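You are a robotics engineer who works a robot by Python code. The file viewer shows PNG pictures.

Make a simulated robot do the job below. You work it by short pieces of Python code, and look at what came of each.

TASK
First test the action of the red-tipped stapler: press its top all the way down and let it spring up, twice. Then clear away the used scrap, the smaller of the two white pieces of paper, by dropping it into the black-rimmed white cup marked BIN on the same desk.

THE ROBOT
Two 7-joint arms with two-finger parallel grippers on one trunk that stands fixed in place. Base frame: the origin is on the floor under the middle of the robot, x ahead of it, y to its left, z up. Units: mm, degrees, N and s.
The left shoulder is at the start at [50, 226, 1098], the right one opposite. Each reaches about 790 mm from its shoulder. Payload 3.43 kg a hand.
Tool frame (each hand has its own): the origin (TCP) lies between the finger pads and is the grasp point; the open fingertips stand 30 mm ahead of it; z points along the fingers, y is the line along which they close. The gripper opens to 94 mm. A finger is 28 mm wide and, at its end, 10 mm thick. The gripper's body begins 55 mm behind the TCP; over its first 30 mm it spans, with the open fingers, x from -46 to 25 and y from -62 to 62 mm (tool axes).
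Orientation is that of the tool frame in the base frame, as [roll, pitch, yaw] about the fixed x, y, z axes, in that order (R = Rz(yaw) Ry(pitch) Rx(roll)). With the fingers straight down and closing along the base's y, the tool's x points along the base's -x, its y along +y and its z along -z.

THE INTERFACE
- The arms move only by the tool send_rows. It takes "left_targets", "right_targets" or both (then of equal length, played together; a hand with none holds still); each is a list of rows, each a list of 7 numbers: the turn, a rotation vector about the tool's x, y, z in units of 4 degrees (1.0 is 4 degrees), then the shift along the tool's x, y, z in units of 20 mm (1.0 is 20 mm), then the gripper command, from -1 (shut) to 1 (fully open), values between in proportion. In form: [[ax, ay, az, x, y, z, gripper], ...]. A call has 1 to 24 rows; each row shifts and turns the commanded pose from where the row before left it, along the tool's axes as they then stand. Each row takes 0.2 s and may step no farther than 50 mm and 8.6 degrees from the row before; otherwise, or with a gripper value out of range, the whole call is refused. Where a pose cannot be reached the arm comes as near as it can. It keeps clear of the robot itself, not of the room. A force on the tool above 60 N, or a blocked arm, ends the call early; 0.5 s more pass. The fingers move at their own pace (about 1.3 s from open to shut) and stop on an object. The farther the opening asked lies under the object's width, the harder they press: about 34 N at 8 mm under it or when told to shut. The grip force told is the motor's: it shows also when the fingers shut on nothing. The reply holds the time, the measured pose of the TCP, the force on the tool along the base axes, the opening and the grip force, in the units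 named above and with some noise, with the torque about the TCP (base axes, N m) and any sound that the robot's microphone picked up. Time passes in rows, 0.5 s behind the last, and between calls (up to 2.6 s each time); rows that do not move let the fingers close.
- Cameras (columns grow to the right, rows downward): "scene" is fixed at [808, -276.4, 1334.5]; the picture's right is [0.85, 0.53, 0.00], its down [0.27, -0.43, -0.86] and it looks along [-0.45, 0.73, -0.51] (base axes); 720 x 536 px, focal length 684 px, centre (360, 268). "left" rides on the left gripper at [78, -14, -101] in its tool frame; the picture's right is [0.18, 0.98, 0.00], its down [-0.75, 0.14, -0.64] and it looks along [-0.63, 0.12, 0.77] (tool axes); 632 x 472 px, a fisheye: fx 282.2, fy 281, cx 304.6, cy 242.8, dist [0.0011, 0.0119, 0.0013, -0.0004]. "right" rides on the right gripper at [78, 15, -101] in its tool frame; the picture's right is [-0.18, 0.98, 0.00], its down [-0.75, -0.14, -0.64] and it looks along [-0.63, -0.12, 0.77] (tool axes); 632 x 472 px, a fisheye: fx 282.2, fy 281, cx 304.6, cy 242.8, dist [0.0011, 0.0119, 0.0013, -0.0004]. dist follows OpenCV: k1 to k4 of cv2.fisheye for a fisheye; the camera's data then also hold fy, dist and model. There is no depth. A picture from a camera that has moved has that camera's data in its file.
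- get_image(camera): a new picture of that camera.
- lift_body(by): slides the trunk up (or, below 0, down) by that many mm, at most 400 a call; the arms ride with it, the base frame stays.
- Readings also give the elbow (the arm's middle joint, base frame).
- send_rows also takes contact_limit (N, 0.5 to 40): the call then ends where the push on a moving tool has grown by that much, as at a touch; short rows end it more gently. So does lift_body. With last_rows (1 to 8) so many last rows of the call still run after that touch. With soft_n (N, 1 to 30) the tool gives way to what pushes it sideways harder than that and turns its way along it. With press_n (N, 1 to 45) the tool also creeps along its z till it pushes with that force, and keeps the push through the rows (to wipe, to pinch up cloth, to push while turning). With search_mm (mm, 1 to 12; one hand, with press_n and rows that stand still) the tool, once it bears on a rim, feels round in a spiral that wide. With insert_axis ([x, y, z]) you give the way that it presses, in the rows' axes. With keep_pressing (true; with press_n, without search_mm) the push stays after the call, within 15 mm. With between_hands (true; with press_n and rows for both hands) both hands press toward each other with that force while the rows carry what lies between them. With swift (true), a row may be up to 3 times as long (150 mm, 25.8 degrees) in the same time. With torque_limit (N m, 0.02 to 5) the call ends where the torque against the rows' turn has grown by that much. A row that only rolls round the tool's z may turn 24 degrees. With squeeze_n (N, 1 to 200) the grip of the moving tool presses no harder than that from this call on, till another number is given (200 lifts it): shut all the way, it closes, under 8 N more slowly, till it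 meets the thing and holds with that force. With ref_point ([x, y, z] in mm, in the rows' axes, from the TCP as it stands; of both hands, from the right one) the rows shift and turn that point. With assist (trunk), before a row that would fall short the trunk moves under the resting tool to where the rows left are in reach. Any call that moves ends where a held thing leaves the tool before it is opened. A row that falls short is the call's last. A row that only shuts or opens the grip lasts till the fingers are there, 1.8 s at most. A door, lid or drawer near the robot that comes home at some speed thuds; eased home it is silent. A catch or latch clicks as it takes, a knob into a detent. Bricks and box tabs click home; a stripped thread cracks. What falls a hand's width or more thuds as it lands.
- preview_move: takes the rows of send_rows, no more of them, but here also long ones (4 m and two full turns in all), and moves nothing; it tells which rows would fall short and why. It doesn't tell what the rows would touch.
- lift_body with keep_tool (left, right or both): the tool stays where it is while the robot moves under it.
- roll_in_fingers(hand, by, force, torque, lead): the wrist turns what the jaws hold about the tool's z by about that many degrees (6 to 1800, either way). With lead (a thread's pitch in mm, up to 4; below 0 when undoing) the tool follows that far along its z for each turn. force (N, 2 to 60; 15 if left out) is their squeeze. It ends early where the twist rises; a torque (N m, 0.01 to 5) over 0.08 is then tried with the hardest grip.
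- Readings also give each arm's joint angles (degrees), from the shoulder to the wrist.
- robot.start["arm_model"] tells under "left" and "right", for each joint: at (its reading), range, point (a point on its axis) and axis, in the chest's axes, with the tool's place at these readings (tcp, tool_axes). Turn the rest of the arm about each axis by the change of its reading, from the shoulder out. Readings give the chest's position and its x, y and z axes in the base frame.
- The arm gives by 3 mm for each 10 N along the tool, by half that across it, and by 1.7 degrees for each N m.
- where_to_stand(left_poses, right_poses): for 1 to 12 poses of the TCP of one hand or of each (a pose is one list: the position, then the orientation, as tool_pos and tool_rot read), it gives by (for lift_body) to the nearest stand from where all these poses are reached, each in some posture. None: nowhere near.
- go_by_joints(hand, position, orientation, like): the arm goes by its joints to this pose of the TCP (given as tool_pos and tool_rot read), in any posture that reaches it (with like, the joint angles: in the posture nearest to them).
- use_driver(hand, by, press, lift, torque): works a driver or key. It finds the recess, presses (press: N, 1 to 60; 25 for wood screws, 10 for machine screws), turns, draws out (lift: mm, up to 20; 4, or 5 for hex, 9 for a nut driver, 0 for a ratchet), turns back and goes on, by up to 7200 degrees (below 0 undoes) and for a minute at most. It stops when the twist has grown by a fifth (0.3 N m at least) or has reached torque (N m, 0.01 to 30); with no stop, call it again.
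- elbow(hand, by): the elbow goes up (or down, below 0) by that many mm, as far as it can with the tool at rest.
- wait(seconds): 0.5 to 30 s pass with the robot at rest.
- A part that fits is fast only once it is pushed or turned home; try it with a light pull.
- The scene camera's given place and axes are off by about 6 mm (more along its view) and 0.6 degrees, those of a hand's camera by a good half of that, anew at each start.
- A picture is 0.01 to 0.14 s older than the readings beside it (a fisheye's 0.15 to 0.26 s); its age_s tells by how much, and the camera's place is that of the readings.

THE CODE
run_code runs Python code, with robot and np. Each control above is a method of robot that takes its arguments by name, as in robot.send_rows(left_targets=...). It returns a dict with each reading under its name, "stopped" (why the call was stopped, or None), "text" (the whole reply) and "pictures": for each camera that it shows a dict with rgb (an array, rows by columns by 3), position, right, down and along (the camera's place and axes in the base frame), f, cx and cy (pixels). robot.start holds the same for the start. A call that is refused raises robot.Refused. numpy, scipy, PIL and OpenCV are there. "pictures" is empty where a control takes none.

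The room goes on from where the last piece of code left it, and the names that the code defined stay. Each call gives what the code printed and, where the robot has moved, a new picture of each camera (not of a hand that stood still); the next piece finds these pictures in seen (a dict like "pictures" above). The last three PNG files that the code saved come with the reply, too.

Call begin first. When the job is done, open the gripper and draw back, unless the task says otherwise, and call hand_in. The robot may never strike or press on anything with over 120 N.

Request:
begin()

```text
The code runs in /workdir/runs/start0.
clock: 0.0
left_tool_pos: [411.0, 423.6, 1026.5]
left_tool_rot: [179.9, 0.0, -179.9]
left_contact_force: [0.0, -1.1, 0.2]
left_ft_torque: [0.0, -0.04, -0.03]
left_width: 93.9
left_grasp_force: 0.1
left_joint angles: [80.6, 72.4, -56.0, 96.5, 89.9, -115.2, 23.2]
left_elbow: [157.6, 509.4, 1090.2]
right_tool_pos: [406.9, 44.5, 1053.2]
right_tool_rot: [-179.9, 0.1, 180.0]
right_contact_force: [0.1, -0.1, -0.7]
right_ft_torque: [0.0, 0.03, 0.03]
right_width: 93.8
right_grasp_force: 0.0
right_joint angles: [97.3, 3.9, -71.4, 84.1, -84.4, 109.6, -97.6]
right_elbow: [349.2, -227.9, 1143.4]
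trunk travel left (down, up): [-125.0, 142.0]
chest position: [0.6, -0.5, 1099.3]
chest axes: [[1.0, 0.0, 0.0], [0.0, 1.0, 0.0], [0.0, 0.0, 1.0]]
at 0 s; pictures: scene, right, left
```

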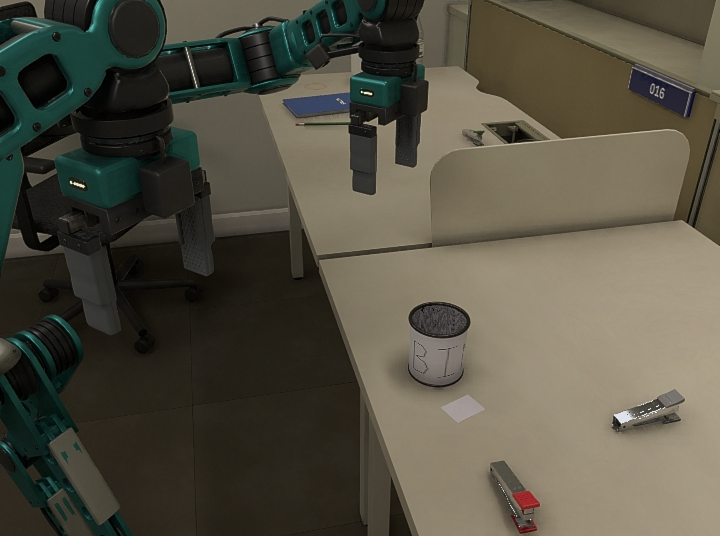

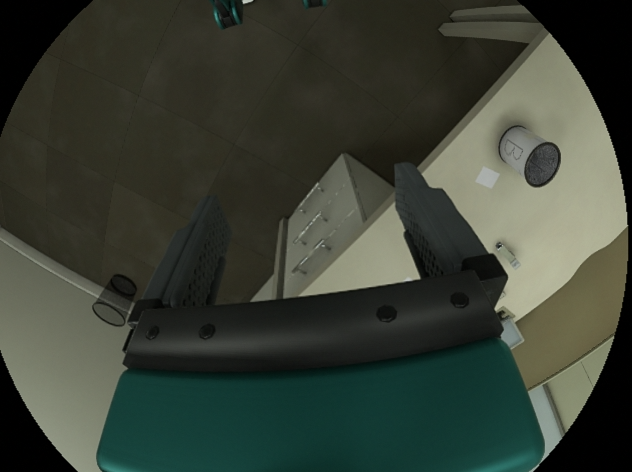

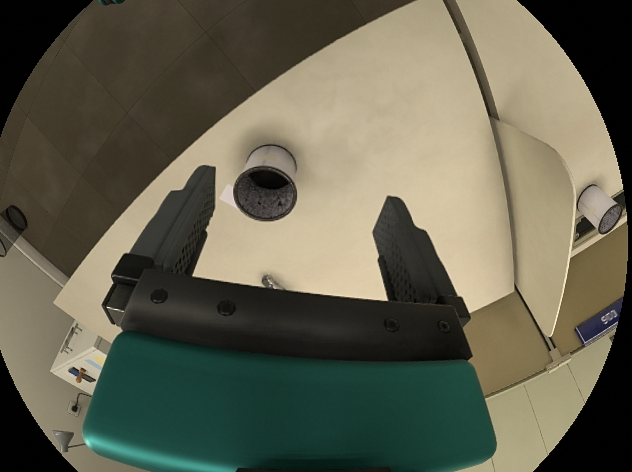

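```python
import numpy as np, cv2, os
from PIL import Image
s=robot.start
print(s.keys())
for k,v in s['pictures'].items():
    print(k,{a:(b if a!='rgb' else b.shape) for a,b in v.items()})
print(s['arm_model'])
im=Image.fromarray(s['pictures']['scene']['rgb'])
im.crop((360,270,720,536)).resize((1440,1064),Image.LANCZOS).save('a.png')
Image.fromarray(s['pictures']['right']['rgb']).resize((1264,944),Image.LANCZOS).save('b.png')
Image.fromarray(s['pictures']['left']['rgb']).resize((1264,944),Image.LANCZOS).save('c.png')
```

```text
dict_keys(['stopped', 'text', 'clock', 'left_tool_pos', 'left_tool_rot', 'left_contact_force', 'left_ft_torque', 'left_width', 'left_grasp_force', 'left_joint angles', 'left_elbow', 'right_tool_pos', 'right_tool_rot', 'right_contact_force', 'right_ft_torque', 'right_width', 'right_grasp_force', 'right_joint angles', 'right_elbow', 'trunk travel left (down, up)', 'chest position', 'chest axes', 'pictures', 'arm_model'])
scene {'position': array([ 808. , -276.4, 1334.5]), 'right': array([0.8494, 0.5277, 0.    ]), 'down': array([ 0.2682, -0.4317, -0.8612]), 'along': array([-0.4545,  0.7316, -0.5082]), 'f': 684.0, 'cx': 360.0, 'cy': 268.0, 'age_s': 0.045, 'rgb': (536, 720, 3)}
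right {'position': array([ 329.5,   57.3, 1154.2]), 'right': array([0.1835, 0.983 , 0.0013]), 'down': array([ 0.7536, -0.1415,  0.6419]), 'along': array([ 0.6312, -0.1168, -0.7668]), 'f': 282.2, 'cx': 304.6, 'cy': 242.8, 'fy': 281.0, 'dist': array([ 0.0011,  0.0119,  0.0013, -0.0004]), 'model': 'fisheye', 'age_s': 0.201, 'rgb': (472, 632, 3)}
left {'position': array([ 332.4,  410. , 1127.8]), 'right': array([-1.849e-01,  9.827e-01,  9.000e-04]), 'down': array([0.7533, 0.1412, 0.6424]), 'along': array([ 0.6312,  0.1195, -0.7664]), 'f': 282.2, 'cx': 304.6, 'cy': 242.8, 'fy': 281.0, 'dist': array([ 0.0011,  0.0119,  0.0013, -0.0004]), 'model': 'fisheye', 'age_s': 0.174, 'rgb': (472, 632, 3)}
{'left': {'at': [80.62, 72.39, -56.03, 96.45, 89.92, -115.17, 23.23], 'range': [[-66.0, 170.0], [-23.0, 147.0], [-147.0, 147.0], [2.0, 144.0], [-164.0, 164.0], [-115.0, 115.0], [-172.0, 172.0]], 'point': [[50.0, 161.2, 0.0], [50.0, 225.6, 0.0], [77.2, 312.5, -4.5], [158.1, 510.2, -6.5], [244.3, 495.0, 33.4], [410.6, 423.8, 118.5], [410.6, 423.7, 63.5]], 'axis': [[0.0, -1.0, 0.0], [0.163, 0.0, 0.9866], [-0.2985, -0.9531, 0.0493], [0.3902, -0.169, -0.9051], [-0.8319, 0.3564, -0.4253], [-0.3939, -0.9191, 0.0002], [0.0001, 0.0002, 1.0]], 'slides': [False, False, False, False, False, False, False], 'tcp': [410.6, 423.7, -71.5], 'tool_axes': [[-1.0, -0.0005, 0.0001], [-0.0005, 1.0, -0.0002], [-0.0001, -0.0002, -1.0]]}, 'right': {'at': [97.28, 3.87, -71.41, 84.11, -84.37, 109.61, -97.59], 'range': [[-66.0, 170.0], [-23.0, 147.0], [-147.0, 147.0], [2.0, 144.0], [-164.0, 164.0], [-115.0, 115.0], [-172.0, 172.0]], 'point': [[50.0, -161.2, 0.0], [50.0, -225.6, 0.0], [140.2, -231.8, 11.5], [351.1, -227.2, 44.9], [382.5, -142.6, 78.3], [407.4, 44.0, 145.4], [407.4, 44.0, 90.4]], 'axis': [[0.0, -1.0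, 0.0], [0.1267, 0.0, -0.9919], [0.9897, -0.0675, 0.1264], [-0.1414, -0.3181, 0.9374], [0.1244, 0.9337, 0.3356], [-0.9912, 0.1321, 0.0], [0.0, 0.0, -1.0]], 'slides': [False, False, False, False, False, False, False], 'tcp': [407.4, 44.0, -44.6], 'tool_axes': [[-1.0, -0.0001, 0.0], [-0.0001, 1.0, 0.0], [0.0, 0.0, -1.0]]}}
at 0 s; pictures: a.png, b.png, c.png
```

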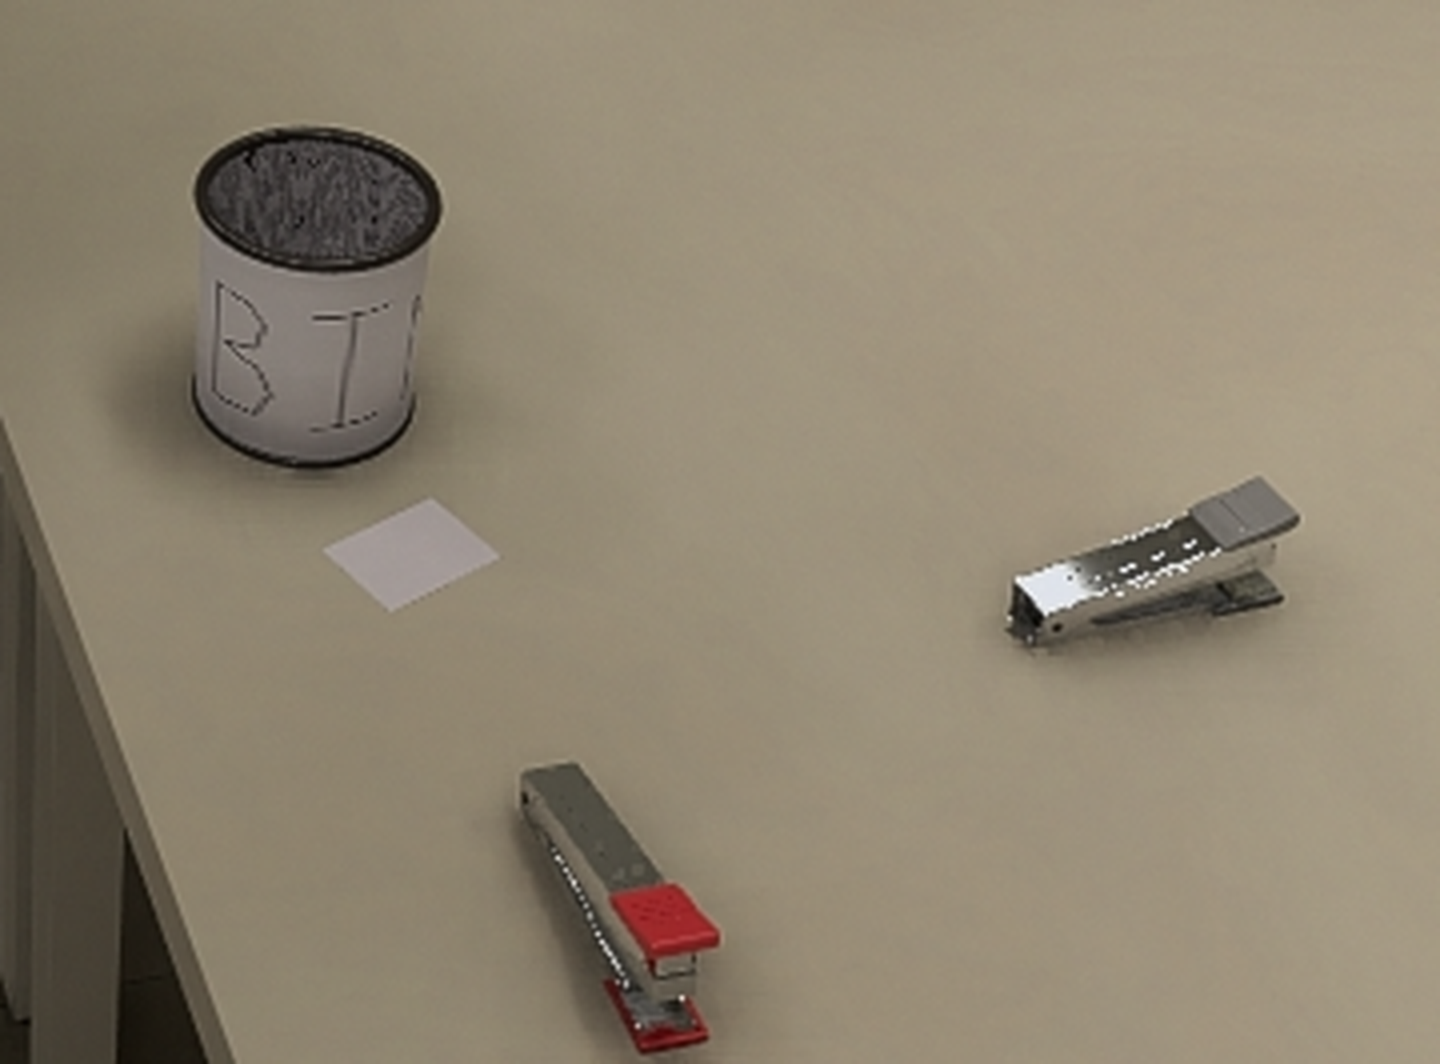

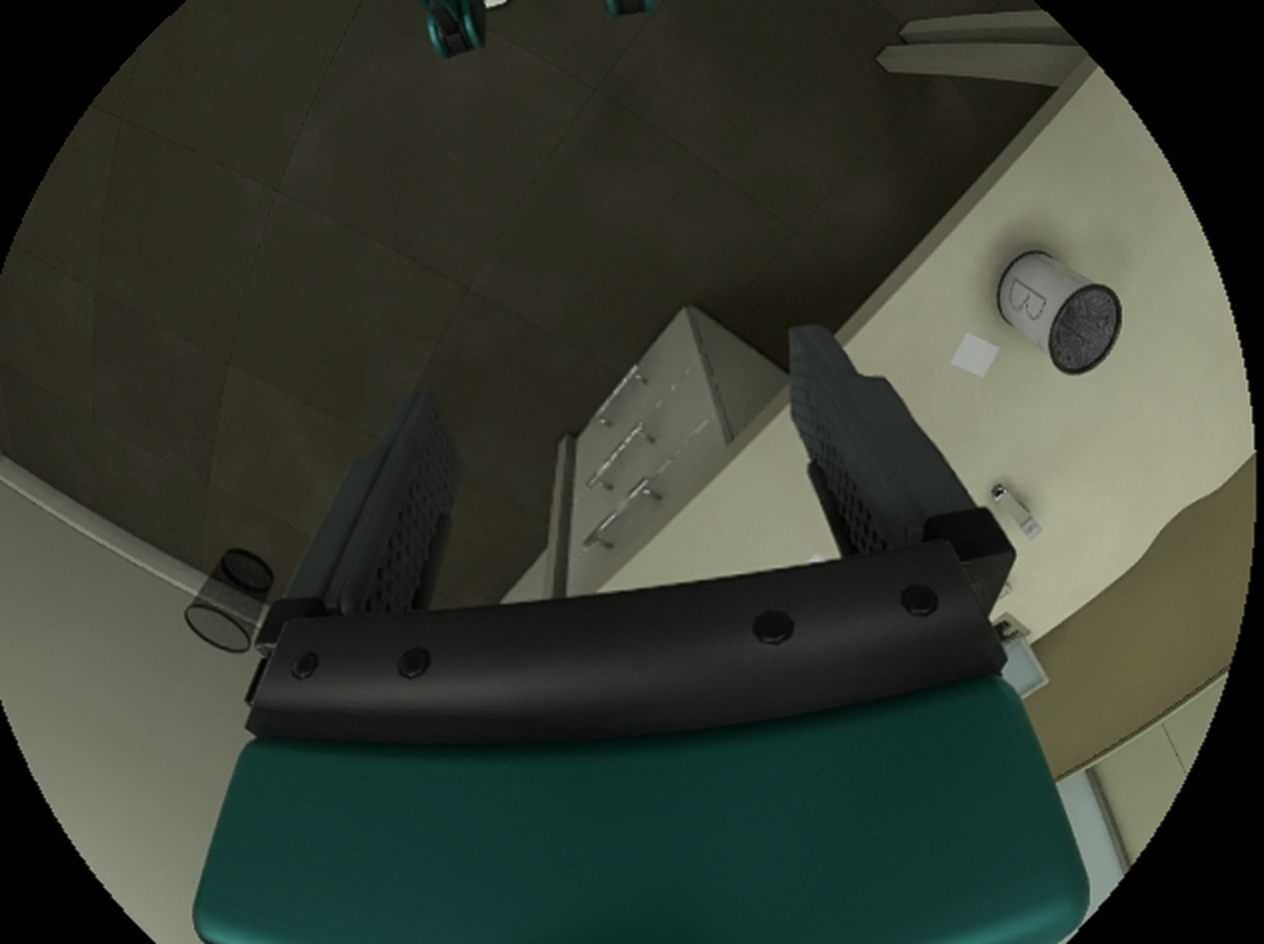

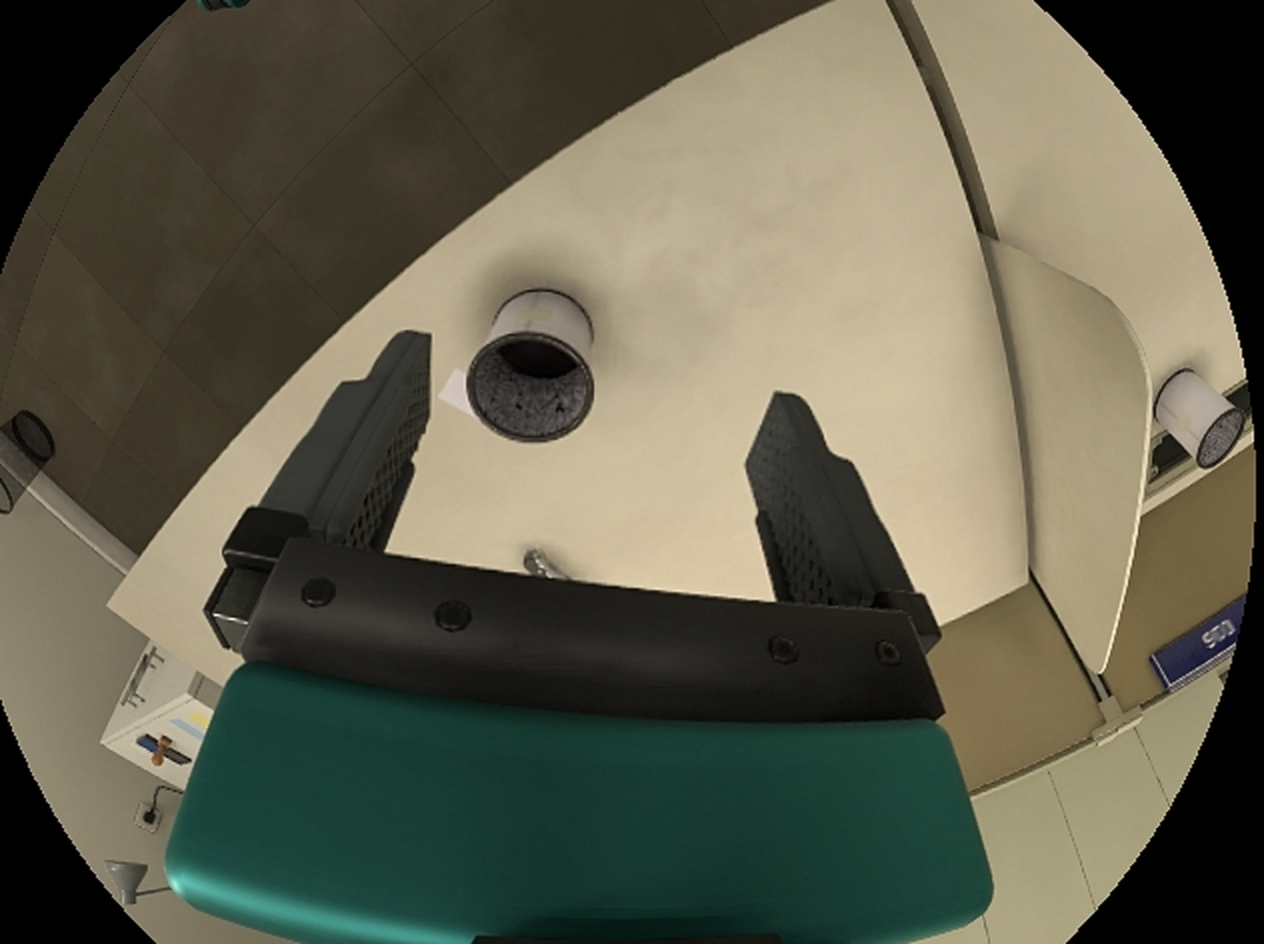

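```python
from scipy.spatial.transform import Rotation as Rot
def ray(p,u,v):
    if p.get('model')=='fisheye':
        x=(u-p['cx'])/p['f']; y=(v-p['cy'])/p['fy']
        td=np.hypot(x,y); k=p['dist']; t=td
        for _ in range(20):
            t=t-(t*(1+k[0]*t**2+k[1]*t**4+k[2]*t**6+k[3]*t**8)-td)/(1+3*k[0]*t**2+5*k[1]*t**4+7*k[2]*t**6+9*k[3]*t**8)
        d=np.array([np.sin(t)*x/max(td,1e-9),np.sin(t)*y/max(td,1e-9),np.cos(t)])
    else:
        d=np.array([(u-p['cx'])/p['f'],(v-p['cy'])/p['f'],1.])
    w=d[0]*p['right']+d[1]*p['down']+d[2]*p['along']
    return np.array(p['position'],float),w/np.linalg.norm(w)
def proj(p,P):
    q=np.array(P,float)-p['position']
    d=np.array([q@p['right'],q@p['down'],q@p['along']])
    if p.get('model')=='fisheye':
        r=np.hypot(d[0],d[1]); t=np.arctan2(r,d[2]); k=p['dist']
        td=t*(1+k[0]*t**2+k[1]*t**4+k[2]*t**6+k[3]*t**8)
        return np.array([p['cx']+p['f']*td*d[0]/r,p['cy']+p['fy']*td*d[1]/r])
    return np.array([p['cx']+p['f']*d[0]/d[2],p['cy']+p['f']*d[1]/d[2]])
def onz(p,u,v,z):
    o,d=ray(p,u,v); return o+d*(z-o[2])/d[2]
def tri(*obs):
    A=np.zeros((3,3)); b=np.zeros(3); rs=[]
    for p,u,v in obs:
        o,d=ray(p,u,v); M=np.eye(3)-np.outer(d,d); A+=M; b+=M@o; rs.append((o,d))
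    X=np.linalg.solve(A,b)
    return X,[float(np.linalg.norm(np.cross(X-o,d))) for o,d in rs]
np.set_printoptions(precision=1,suppress=True)
P0=s['pictures']; S,Rr,L=P0['scene'],P0['right'],P0['left']
print('cup rim',tri((S,439.5,319.5),(Rr,542.5,164),(L,265,193.5)))
print('paper',tri((S,463,408.5),(Rr,487,177.5)))
for nm,a,b in [('c1',(441,407.7),(483.5,166.5)),('c2',(468,394.5),(499.5,173.5)),('c3',(484.7,409),(491,188.5)),('c4',(458,422.5),(475,181))]:
    print(nm,tri((S,*a),(Rr,*b)))
print('grey tip',tri((S,671,397.5),(Rr,516,264)))
for z in (720,740,760):
    print(z,'paper',onz(S,463,408.5,z),'red',onz(S,526.5,499,z+45),'red back',onz(S,497,463,z+25),'edge',onz(S,318,261,z),onz(S,418,535,z), 'other',onz(Rr,408,279,z))
```

```text
cup rim (array([509.1, 396.6, 829.3]), [2.6424195134059905, 3.6874343405890273, 2.18712405628005])
paper (array([573.8, 349.8, 743.5]), [2.139761440613924, 2.13976144061403])
c1 (array([549.7, 336.9, 743.9]), [2.742709069974511, 2.742709069974762])
c2 (array([567.9, 378.3, 742.9]), [2.2042933572869954, 2.2042933572872325])
c3 (array([597.8, 362.7, 744.7]), [2.5453619963405605, 2.5453619963408287])
c4 (array([578.9, 323.8, 743.1]), [2.1796992930078463, 2.179699293007803])
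grey tip (array([793.7, 471.1, 775.1]), [3.6015133769718197, 3.6015133769718797])
720 paper [564.5 371.5 720. ] red [696.  232.7 765. ] red back [645.4 282.2 745. ] edge [181.2 589.4 720. ] [605.8 166.  720. ] other [843.6 212.8 720. ]
740 paper [572.4 350.5 740. ] red [699.9 214.8 785. ] red back [650.9 263.3 765. ] edge [201.6 561.2 740. ] [612.4 151.6 740. ] other [819.9 205.7 740. ]
760 paper [580.3 329.4 760. ] red [703.9 196.9 805. ] red back [656.4 244.3 785. ] edge [222. 533. 760.] [619.  137.2 760. ] other [796.2 198.5 760. ]
at 0 s; pictures: none, as the robot has not moved
```

```python
last=dict(s)
def upd(r):
    for k,v in r.items():
        if k not in('pictures',): last[k]=v
    return r
def pose(h):
    return np.array(last[h+'_tool_pos'],float),Rot.from_euler('xyz',last[h+'_tool_rot'],degrees=True)
RD=Rot.from_euler('xyz',[180,0,180],degrees=True)
def ori(yaw=0,tilt=0,spin=0):
    # fingers down, tilted by tilt toward heading yaw, spun about own z
    return Rot.from_euler('z',yaw,degrees=True)*Rot.from_euler('y',-tilt,degrees=True)*RD*Rot.from_euler('z',spin,degrees=True)
grip={'left':1.0,'right':1.0}
def mkrows(p0,R0,p1,R1,g,step=25,astep=5,n=None):
    dv=(R0.inv()*R1).as_rotvec(degrees=True)
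    if n is None: n=int(max(1,np.ceil(np.linalg.norm(p1-p0)/step),np.ceil(np.linalg.norm(dv)/astep)))
    rows=[]; R=R0
    for i in range(n):
        sh=R.inv().apply((p1-p0)/n)
        rows.append([float(x) for x in list(dv/n/4)+list(sh/20)+[g]])
        R=R*Rot.from_rotvec(dv/n,degrees=True)
    return rows
def show(r,h):
    print(h,'t',r.get('clock'),'pos',r[h+'_tool_pos'],'rot',r[h+'_tool_rot'],'F',r[h+'_contact_force'],'T',r[h+'_ft_torque'],'w',r[h+'_width'],'gf',r[h+'_grasp_force'],'stop',r['stopped'])
def move(h,p=None,R=None,g=None,step=25,astep=5,n=None,verbose=False,**kw):
    p0,R0=pose(h)
    p1=p0 if p is None else np.array(p,float); R1=R0 if R is None else R
    if g is not None: grip[h]=g
    rows=mkrows(p0,R0,p1,R1,grip[h],step,astep,n)
    for i in range(0,len(rows),24):
        r=upd(robot.send_rows(**{h+'_targets':rows[i:i+24]},**kw))
        if r['stopped']: break
    if verbose: print(r['text'])
    else: show(r,h)
    return r
def prev(h,p,R):
    p0,R0=pose(h)
    rows=mkrows(p0,R0,np.array(p,float),R,grip[h],40,8)
    r=robot.preview_move(**{h+'_targets':rows[:24]}); print(r['text']); return r
prev('right',[470,60,1060],ori(20,30))
```

```text
every row is in reach
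at 0 s; pictures: scene
```

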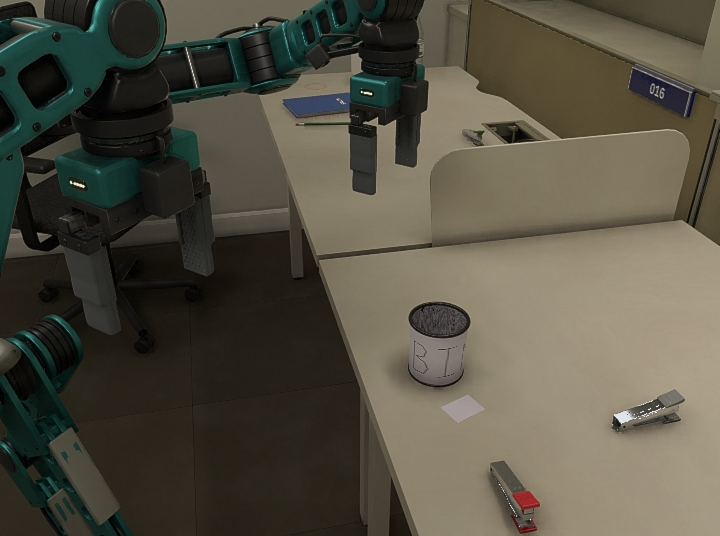

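```python
r=move('right',[540,60,1040],ori(20,32),verbose=True)
def big(p,name,box=None,k=2):
    im=Image.fromarray(p['rgb'])
    if box: im=im.crop(box)
    im.resize((int(im.width*k),int(im.height*k)),Image.LANCZOS).save(name)
P1=robot.get_image(camera='right')['pictures']['right']
big(P1,'a.png')
```

```text
clock: 2.1
left_tool_pos: [410.9, 423.7, 1026.5]
left_tool_rot: [179.9, 0.0, -179.9]
left_contact_force: [0.4, 1.0, -0.5]
left_ft_torque: [0.03, 0.01, 0.01]
left_width: 93.9
left_grasp_force: 0.1
left_joint angles: [80.8, 72.3, -56.0, 96.4, 89.9, -115.4, 23.2]
left_elbow: [157.4, 510.0, 1088.7]
right_tool_pos: [541.9, 58.4, 1039.1]
right_tool_rot: [179.9, 31.9, -160.0]
right_contact_force: [0.6, 0.1, -0.3]
right_ft_torque: [-0.02, 0.02, -0.01]
right_width: 93.8
right_grasp_force: 0.0
right_joint angles: [100.0, 8.2, -83.8, 80.8, -106.9, 79.8, -125.9]
right_elbow: [348.8, -248.6, 1149.9]
right joints allow a turn about the tool's z of: [320.0, -40.0]
trunk travel left (down, up): [-125.0, 142.0]
chest position: [0.1, 0.9, 1096.1]
chest axes: [[1.0, 0.0, 0.0001], [0.0, 1.0, -0.0001], [-0.0001, 0.0001, 1.0]]
at 2 s; pictures: scene, right, a.png
```

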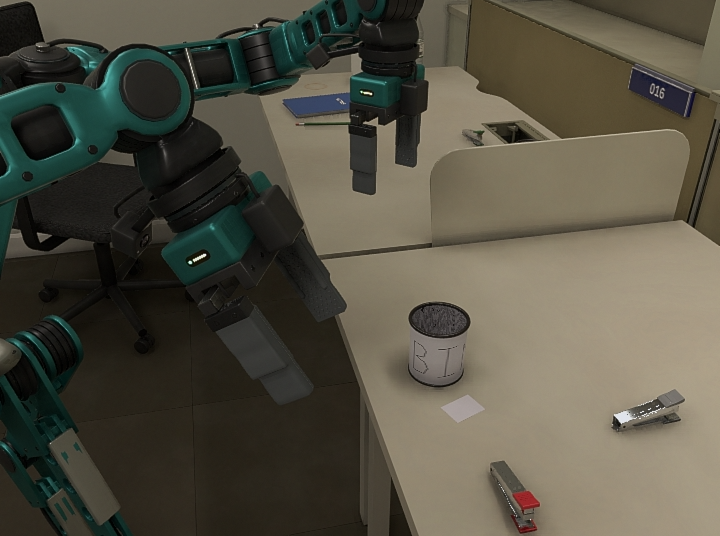

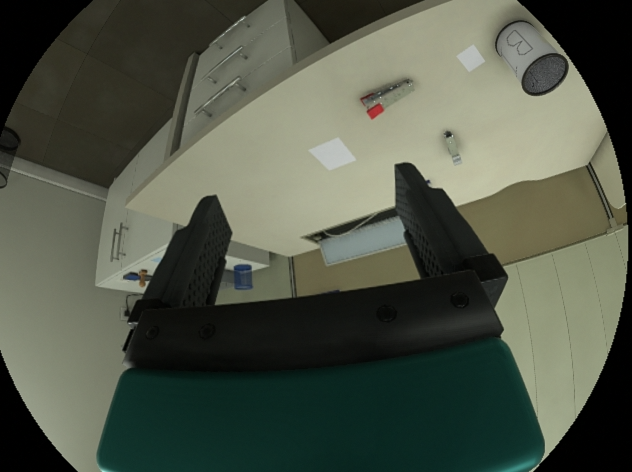

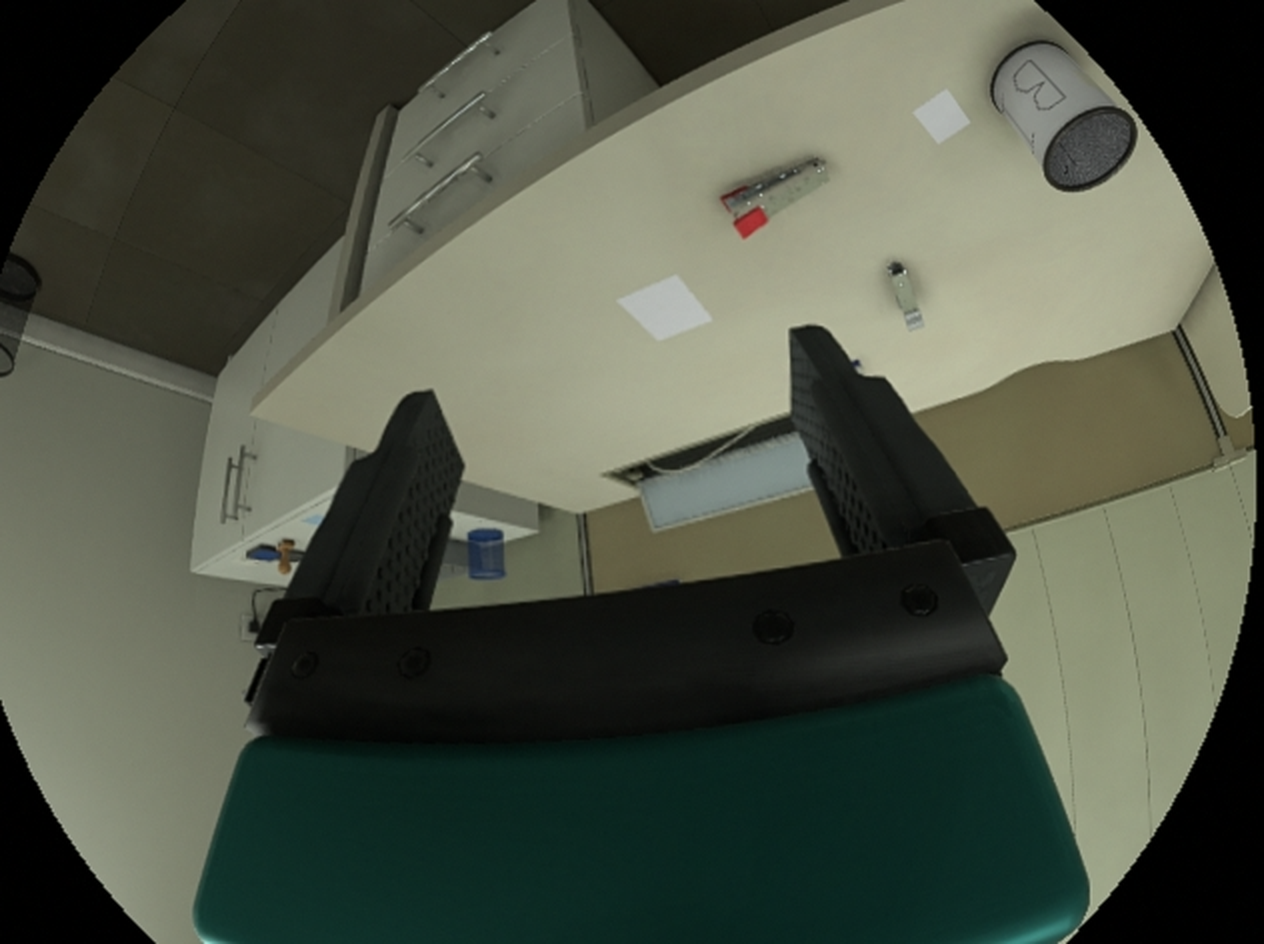

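```python
big(P1,'a.png',(290,60,440,190),8)
big(P1,'b.png',(400,20,520,200),6)
big(S,'c.png',(470,440,570,536),10)
A=[onz(P1,u/2-.25,v/2-.25,742) for u,v in [(617,301),(677,275),(712,318),(659,341)]]
B=[onz(P1,u/2-.25,v/2-.25,742) for u,v in [(913,113),(946,89),(971,122),(938,143)]]
for Q in (A,B):
    print(np.array(Q),[round(np.linalg.norm(Q[i]-Q[(i+1)%4]),1) for i in range(4)])
print(tri((S,526.5,499),(P1,375,111)))
print(tri((S,463,408.5),(P1,470.8,58),(Rr,487,177.5)))
```

```text
[[858.1 157.5 742. ]
 [812.8 206.1 742. ]
 [878.  265.6 742. ]
 [927.  219.8 742. ]] [np.float64(66.4), np.float64(88.3), np.float64(67.1), np.float64(92.8)]
[[583.2 327.9 742. ]
 [552.6 340.7 742. ]
 [570.3 382.6 742. ]
 [600.9 367.9 742. ]] [np.float64(33.1), np.float64(45.5), np.float64(34.0), np.float64(43.8)]
(array([698.7, 223.6, 778.3]), [2.1280968253416264, 2.1280968253418084])
(array([574. , 349.7, 744.6]), [2.8822108841495386, 1.5296296660920823, 1.469340447012769])
at 2 s; pictures: a.png, b.png, c.png
```

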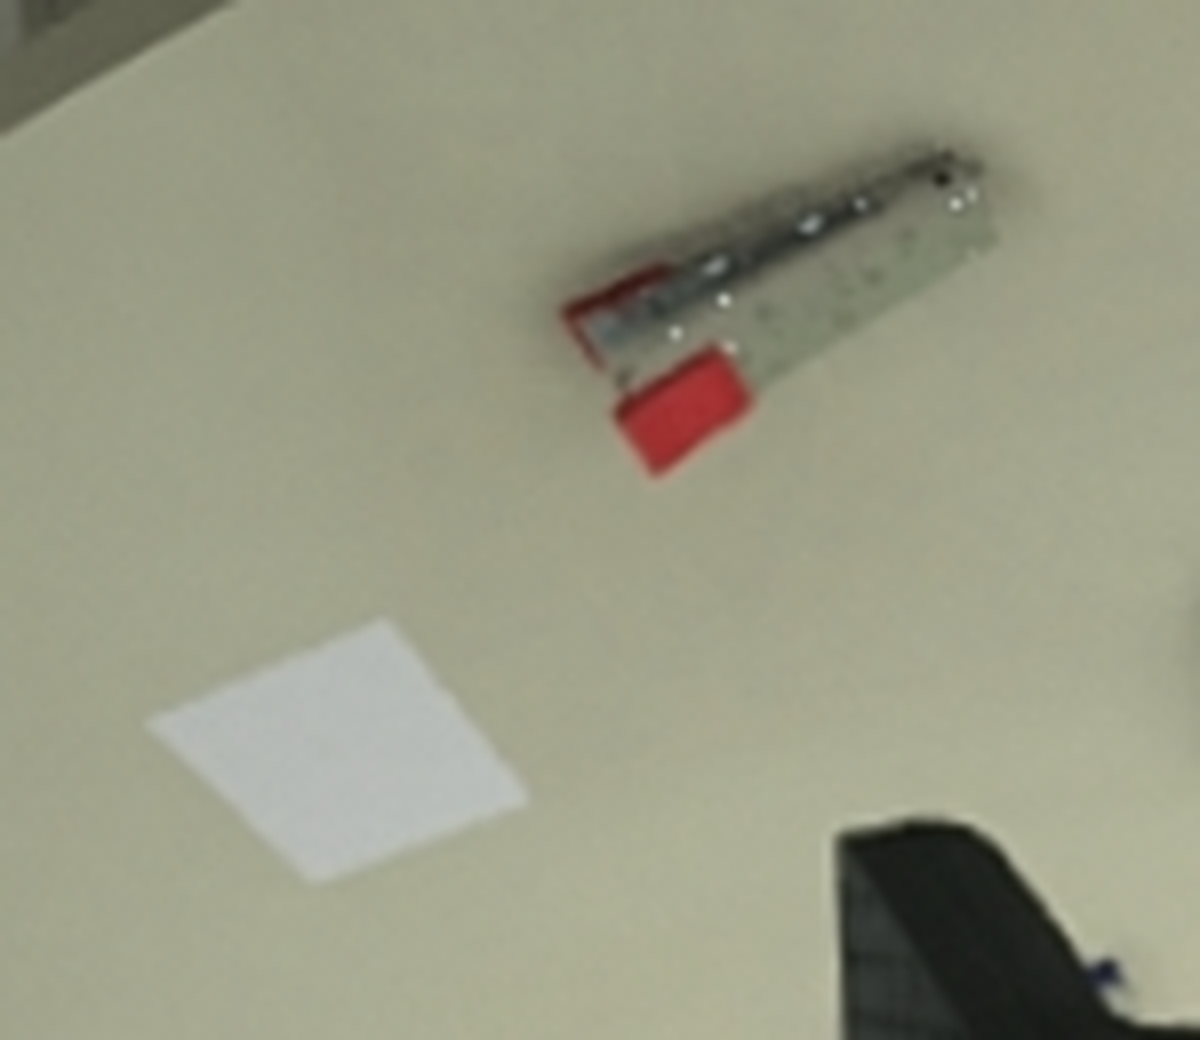

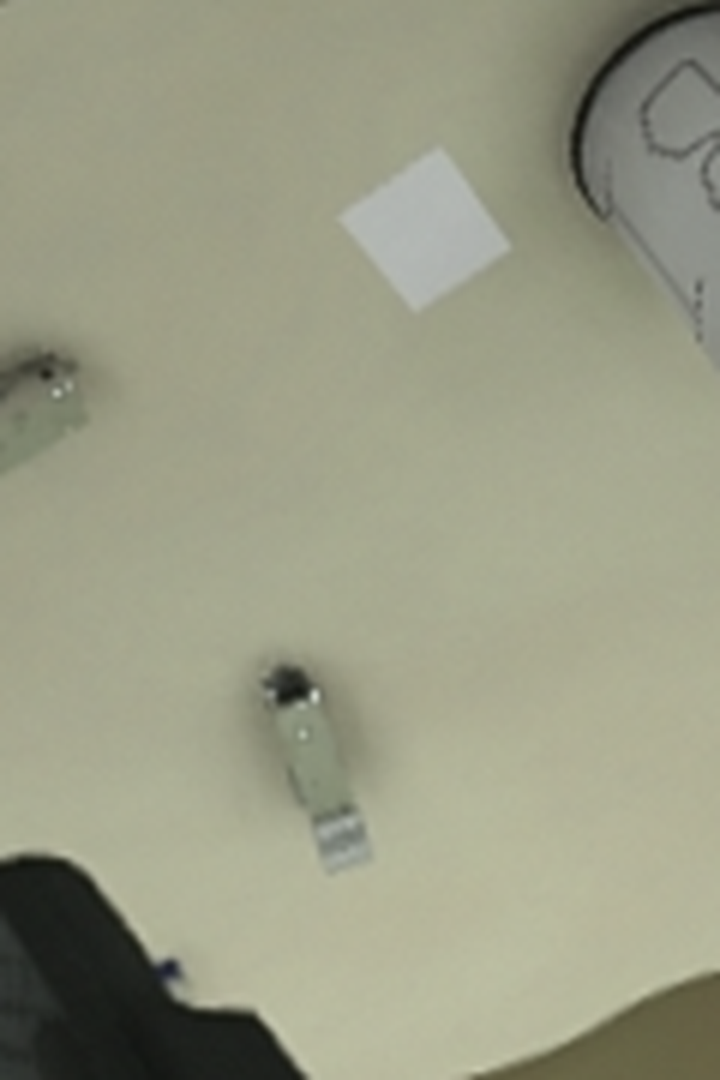

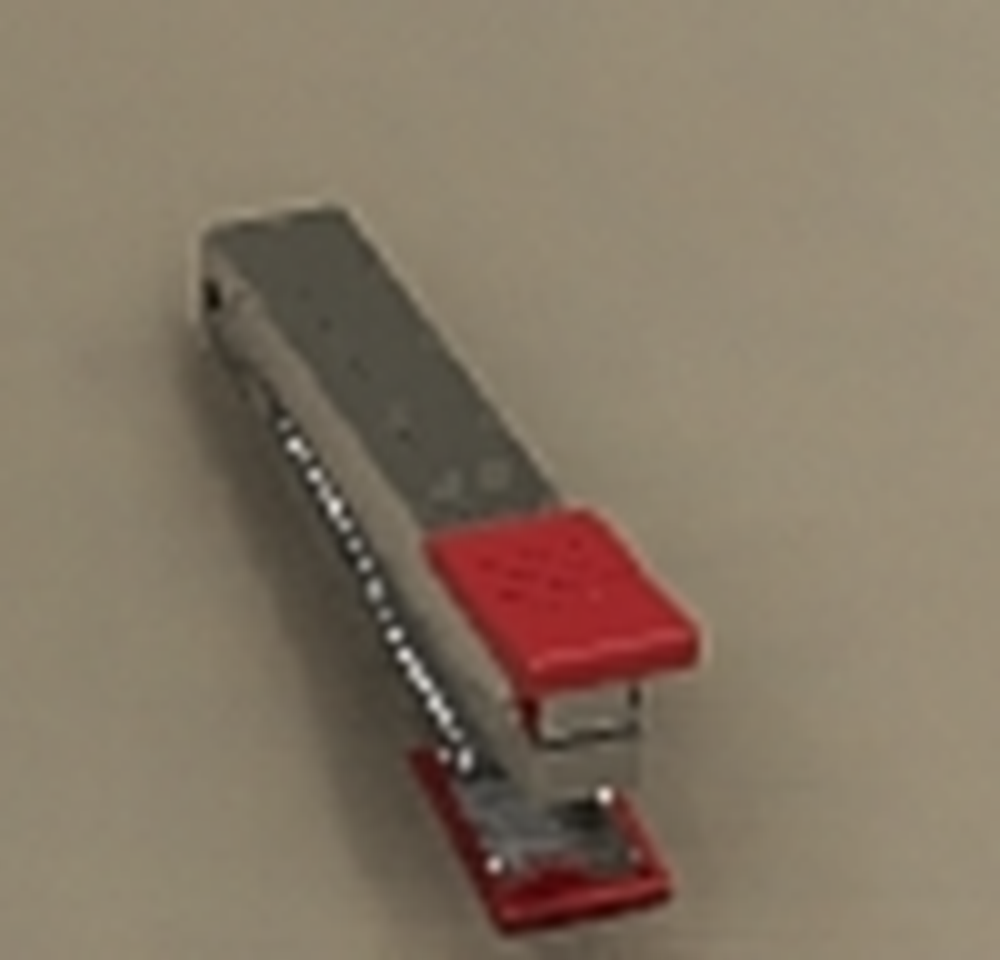

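```python
def px(box,k,u,v): return (box[0]+u/k-0.5,box[1]+v/k-0.5)
bs=(470,440); b1=(290,60)
pts={'pad rear-left':((425,545),(718,352)),'pad rear-right':((590,510),(755,402)),'pad front-right':((698,635),(657,478)),'pad front-left':((530,668),(615,415)),'hinge':((212,295),(942,178)),'back right':((340,207),(998,240)),'base FL':((500,925),(562,315))}
for k,(a,b) in pts.items():
    print(k,tri((S,*px(bs,10,*a)),(P1,*px(b1,8,*b))))
def P6(p,R): return [float(x) for x in list(p)+list(R.as_euler('xyz',degrees=True))]
for yaw,t in [(-45,25),(-45,30),(-45,35),(-30,25),(0,20)]:
    R=ori(yaw,t); 
    ps=[P6(np.array([699,224,z])-R.apply([14,0,30]),R) for z in (820,780,750)]
    print(yaw,t,robot.where_to_stand(left_poses=ps)['text'])
```

```text
pad rear-left (array([683.3, 224.5, 776.1]), [2.6373197234096057, 2.637319723409654])
pad rear-right (array([695.9, 238.6, 775. ]), [2.356723011205799, 2.3567230112060042])
pad front-right (array([712.4, 221.6, 783.5]), [2.6514980314957404, 2.6514980314955574])
pad front-left (array([699.2, 208.7, 782. ]), [1.590547650298966, 1.5905476502992066])
hinge (array([645.8, 262.7, 756. ]), [2.151372907414003, 2.1513729074140477])
back right (array([654.2, 278.2, 760.6]), [2.191094072584779, 2.1910940725847876])
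base FL (array([701.9, 205.3, 750. ]), [2.6042227019625024, 2.604222701962542])
-45 25 by: None
-45 30 by: None
-45 35 by: None
-30 25 by: None
0 20 by: None
at 2 s; pictures: scene
```

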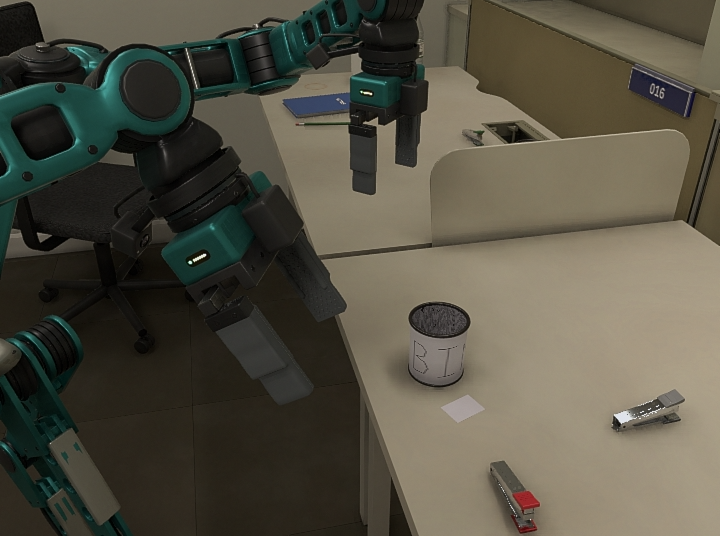

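```python
for yaw,t in [(-45,40),(-45,45),(-45,50),(-30,30),(-30,35),(-30,40),(-15,30),(0,23),(0,26),(0,30),(0,35)]:
    R=ori(yaw,t); 
    pp=[np.array([698,224,z])-R.apply([14,0,30]) for z in (800,755)]
    ps=[P6(p,R) for p in pp]
    w=[np.linalg.norm(p-R.apply([0,0,190])-np.array([50,225.6,974])) for p in pp]
    print(yaw,t,np.array(w),robot.where_to_stand(left_poses=ps)['text'])
for yaw,t in [(-24,0),(-24,5),(-24,10)]:
    R=ori(yaw,t); p=np.array([574,350,772]); print(yaw,t,np.linalg.norm(p-R.apply([0,0,190])-np.array([50,225.6,974])),robot.where_to_stand(left_poses=[P6(p,R)])['text'])
```

```text
-45 40 [563.  564.5] by: -100.0
-45 45 [554.4 556.9] by: -100.0
-45 50 [547.1 550.7] by: -100.0
-30 30 [565.7 565.6] by: -100.0
-30 35 [551.7 552.3] by: -100.0
-30 40 [538.6 540.2] by: -100.0
-15 30 [554.5 554.4] by: -100.0
0 23 [575.9 575. ] by: None
0 26 [564.9 564.3] by: -100.0
0 30 [550.6 550.5] by: -100.0
0 35 [533.5 534.2] by: -100.0
-24 0 538.6978373819594 by: -100.0
-24 5 525.6511583697171 by: -100.0
-24 10 512.9452144785901 by: -100.0
at 2 s; pictures: scene
```

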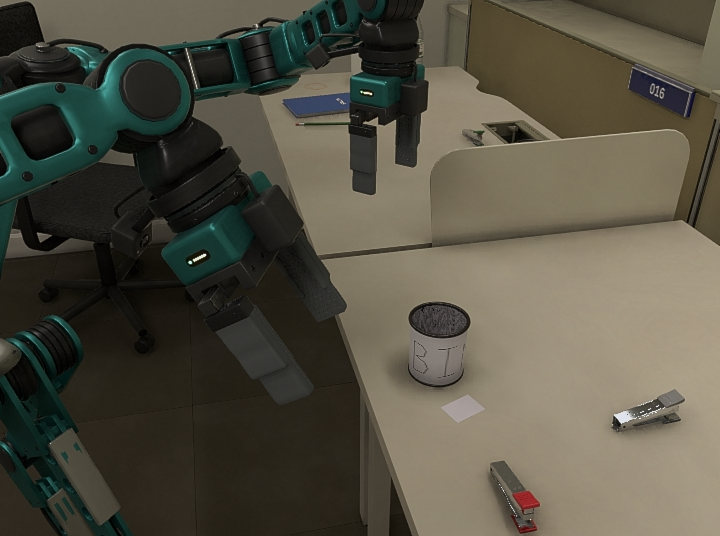

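```python
RS=ori(-44.5,40)
r=robot.preview_move(left_targets=mkrows(*pose('left'),np.array([600,300,1010.]),RS,-1,25,5)); print(r['text'])
if 'every row' in r['text']:
    r=move('left',[600,300,1010],RS,g=-1,verbose=True)
```

```text
every row is in reach
clock: 5.0
left_tool_pos: [597.8, 300.2, 1010.6]
left_tool_rot: [179.9, 40.2, 135.5]
left_contact_force: [-0.9, 0.5, 0.2]
left_ft_torque: [0.02, 0.0, 0.03]
left_width: 0.0
left_grasp_force: 26.3
left_joint angles: [71.7, 51.5, -49.3, 77.5, 89.2, -75.9, -24.9]
left_elbow: [247.7, 451.6, 1048.8]
right_tool_pos: [541.6, 58.4, 1039.4]
right_tool_rot: [179.8, 31.9, -160.1]
right_contact_force: [-0.3, -0.5, -0.2]
right_ft_torque: [-0.01, 0.0, 0.01]
right_width: 93.8
right_grasp_force: 0.1
right_joint angles: [99.7, 8.3, -84.1, 81.1, -107.2, 79.5, -125.6]
right_elbow: [350.0, -250.6, 1155.8]
left joints allow a turn about the tool's z of: [140.0, -190.0]
trunk travel left (down, up): [-125.0, 142.0]
chest position: [-1.1, -0.6, 1099.9]
chest axes: [[1.0, 0.0, 0.0002], [0.0, 1.0, -0.0001], [-0.0002, 0.0001, 1.0]]
at 5 s; pictures: scene, left
```

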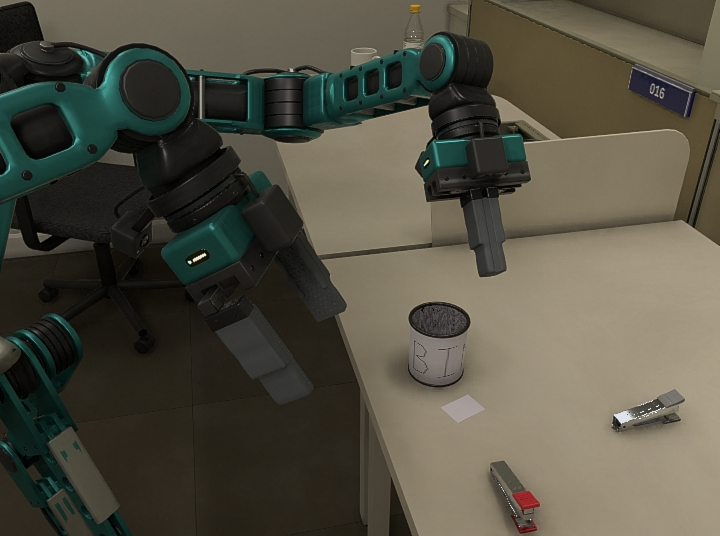

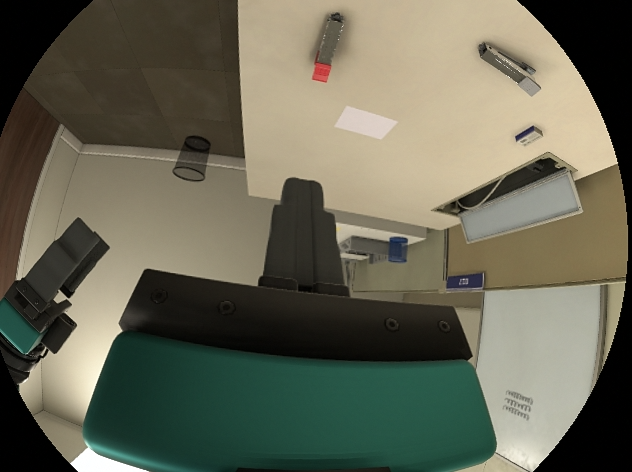

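```python
L1=seen['left']
r=upd(robot.lift_body(by=-105)); show(r,'left'); show(r,'right'); print(r['chest position'])
r=move('left',[655,266,850],RS,step=15,verbose=True)
L2=robot.get_image(camera='left')['pictures']['left']
big(L2,'a.png',(220,20,400,220),6)
```

```text
left t 7.0 pos [598.8, 300.2, 906.7] rot [-179.9, 40.2, 135.6] F [0.2, -1.0, 0.0] T [0.01, 0.02, 0.0] w 0.0 gf 26.4 stop None
right t 7.0 pos [542.3, 59.2, 934.4] rot [179.8, 31.9, -160.0] F [-0.1, -0.4, 0.6] T [-0.02, 0.0, 0.0] w 93.8 gf 0.1 stop None
[1.2, 0.8, 993.6]
clock: 8.6
left_tool_pos: [656.0, 265.1, 848.6]
left_tool_rot: [180.0, 39.7, 135.4]
left_contact_force: [-0.7, -0.6, -0.1]
left_ft_torque: [0.02, 0.02, -0.05]
left_width: 0.0
left_grasp_force: 26.4
left_joint angles: [72.3, 39.1, -53.6, 61.4, 85.1, -69.8, -30.9]
left_elbow: [289.6, 404.2, 930.3]
right_tool_pos: [542.3, 59.1, 934.0]
right_tool_rot: [179.8, 31.9, -160.0]
right_contact_force: [0.4, 0.1, -0.5]
right_ft_torque: [0.0, 0.02, 0.0]
right_width: 93.8
right_grasp_force: 0.1
right_joint angles: [100.2, 8.2, -84.4, 80.9, -106.7, 79.3, -125.6]
right_elbow: [347.7, -251.0, 1049.3]
left joints allow a turn about the tool's z of: [140.0, -200.0]
trunk travel left (down, up): [-20.0, 247.0]
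chest position: [1.1, 0.8, 993.6]
chest axes: [[1.0, 0.0, 0.0001], [0.0, 1.0, 0.0], [-0.0001, 0.0, 1.0]]
at 9 s; pictures: scene, right, left, a.png
```

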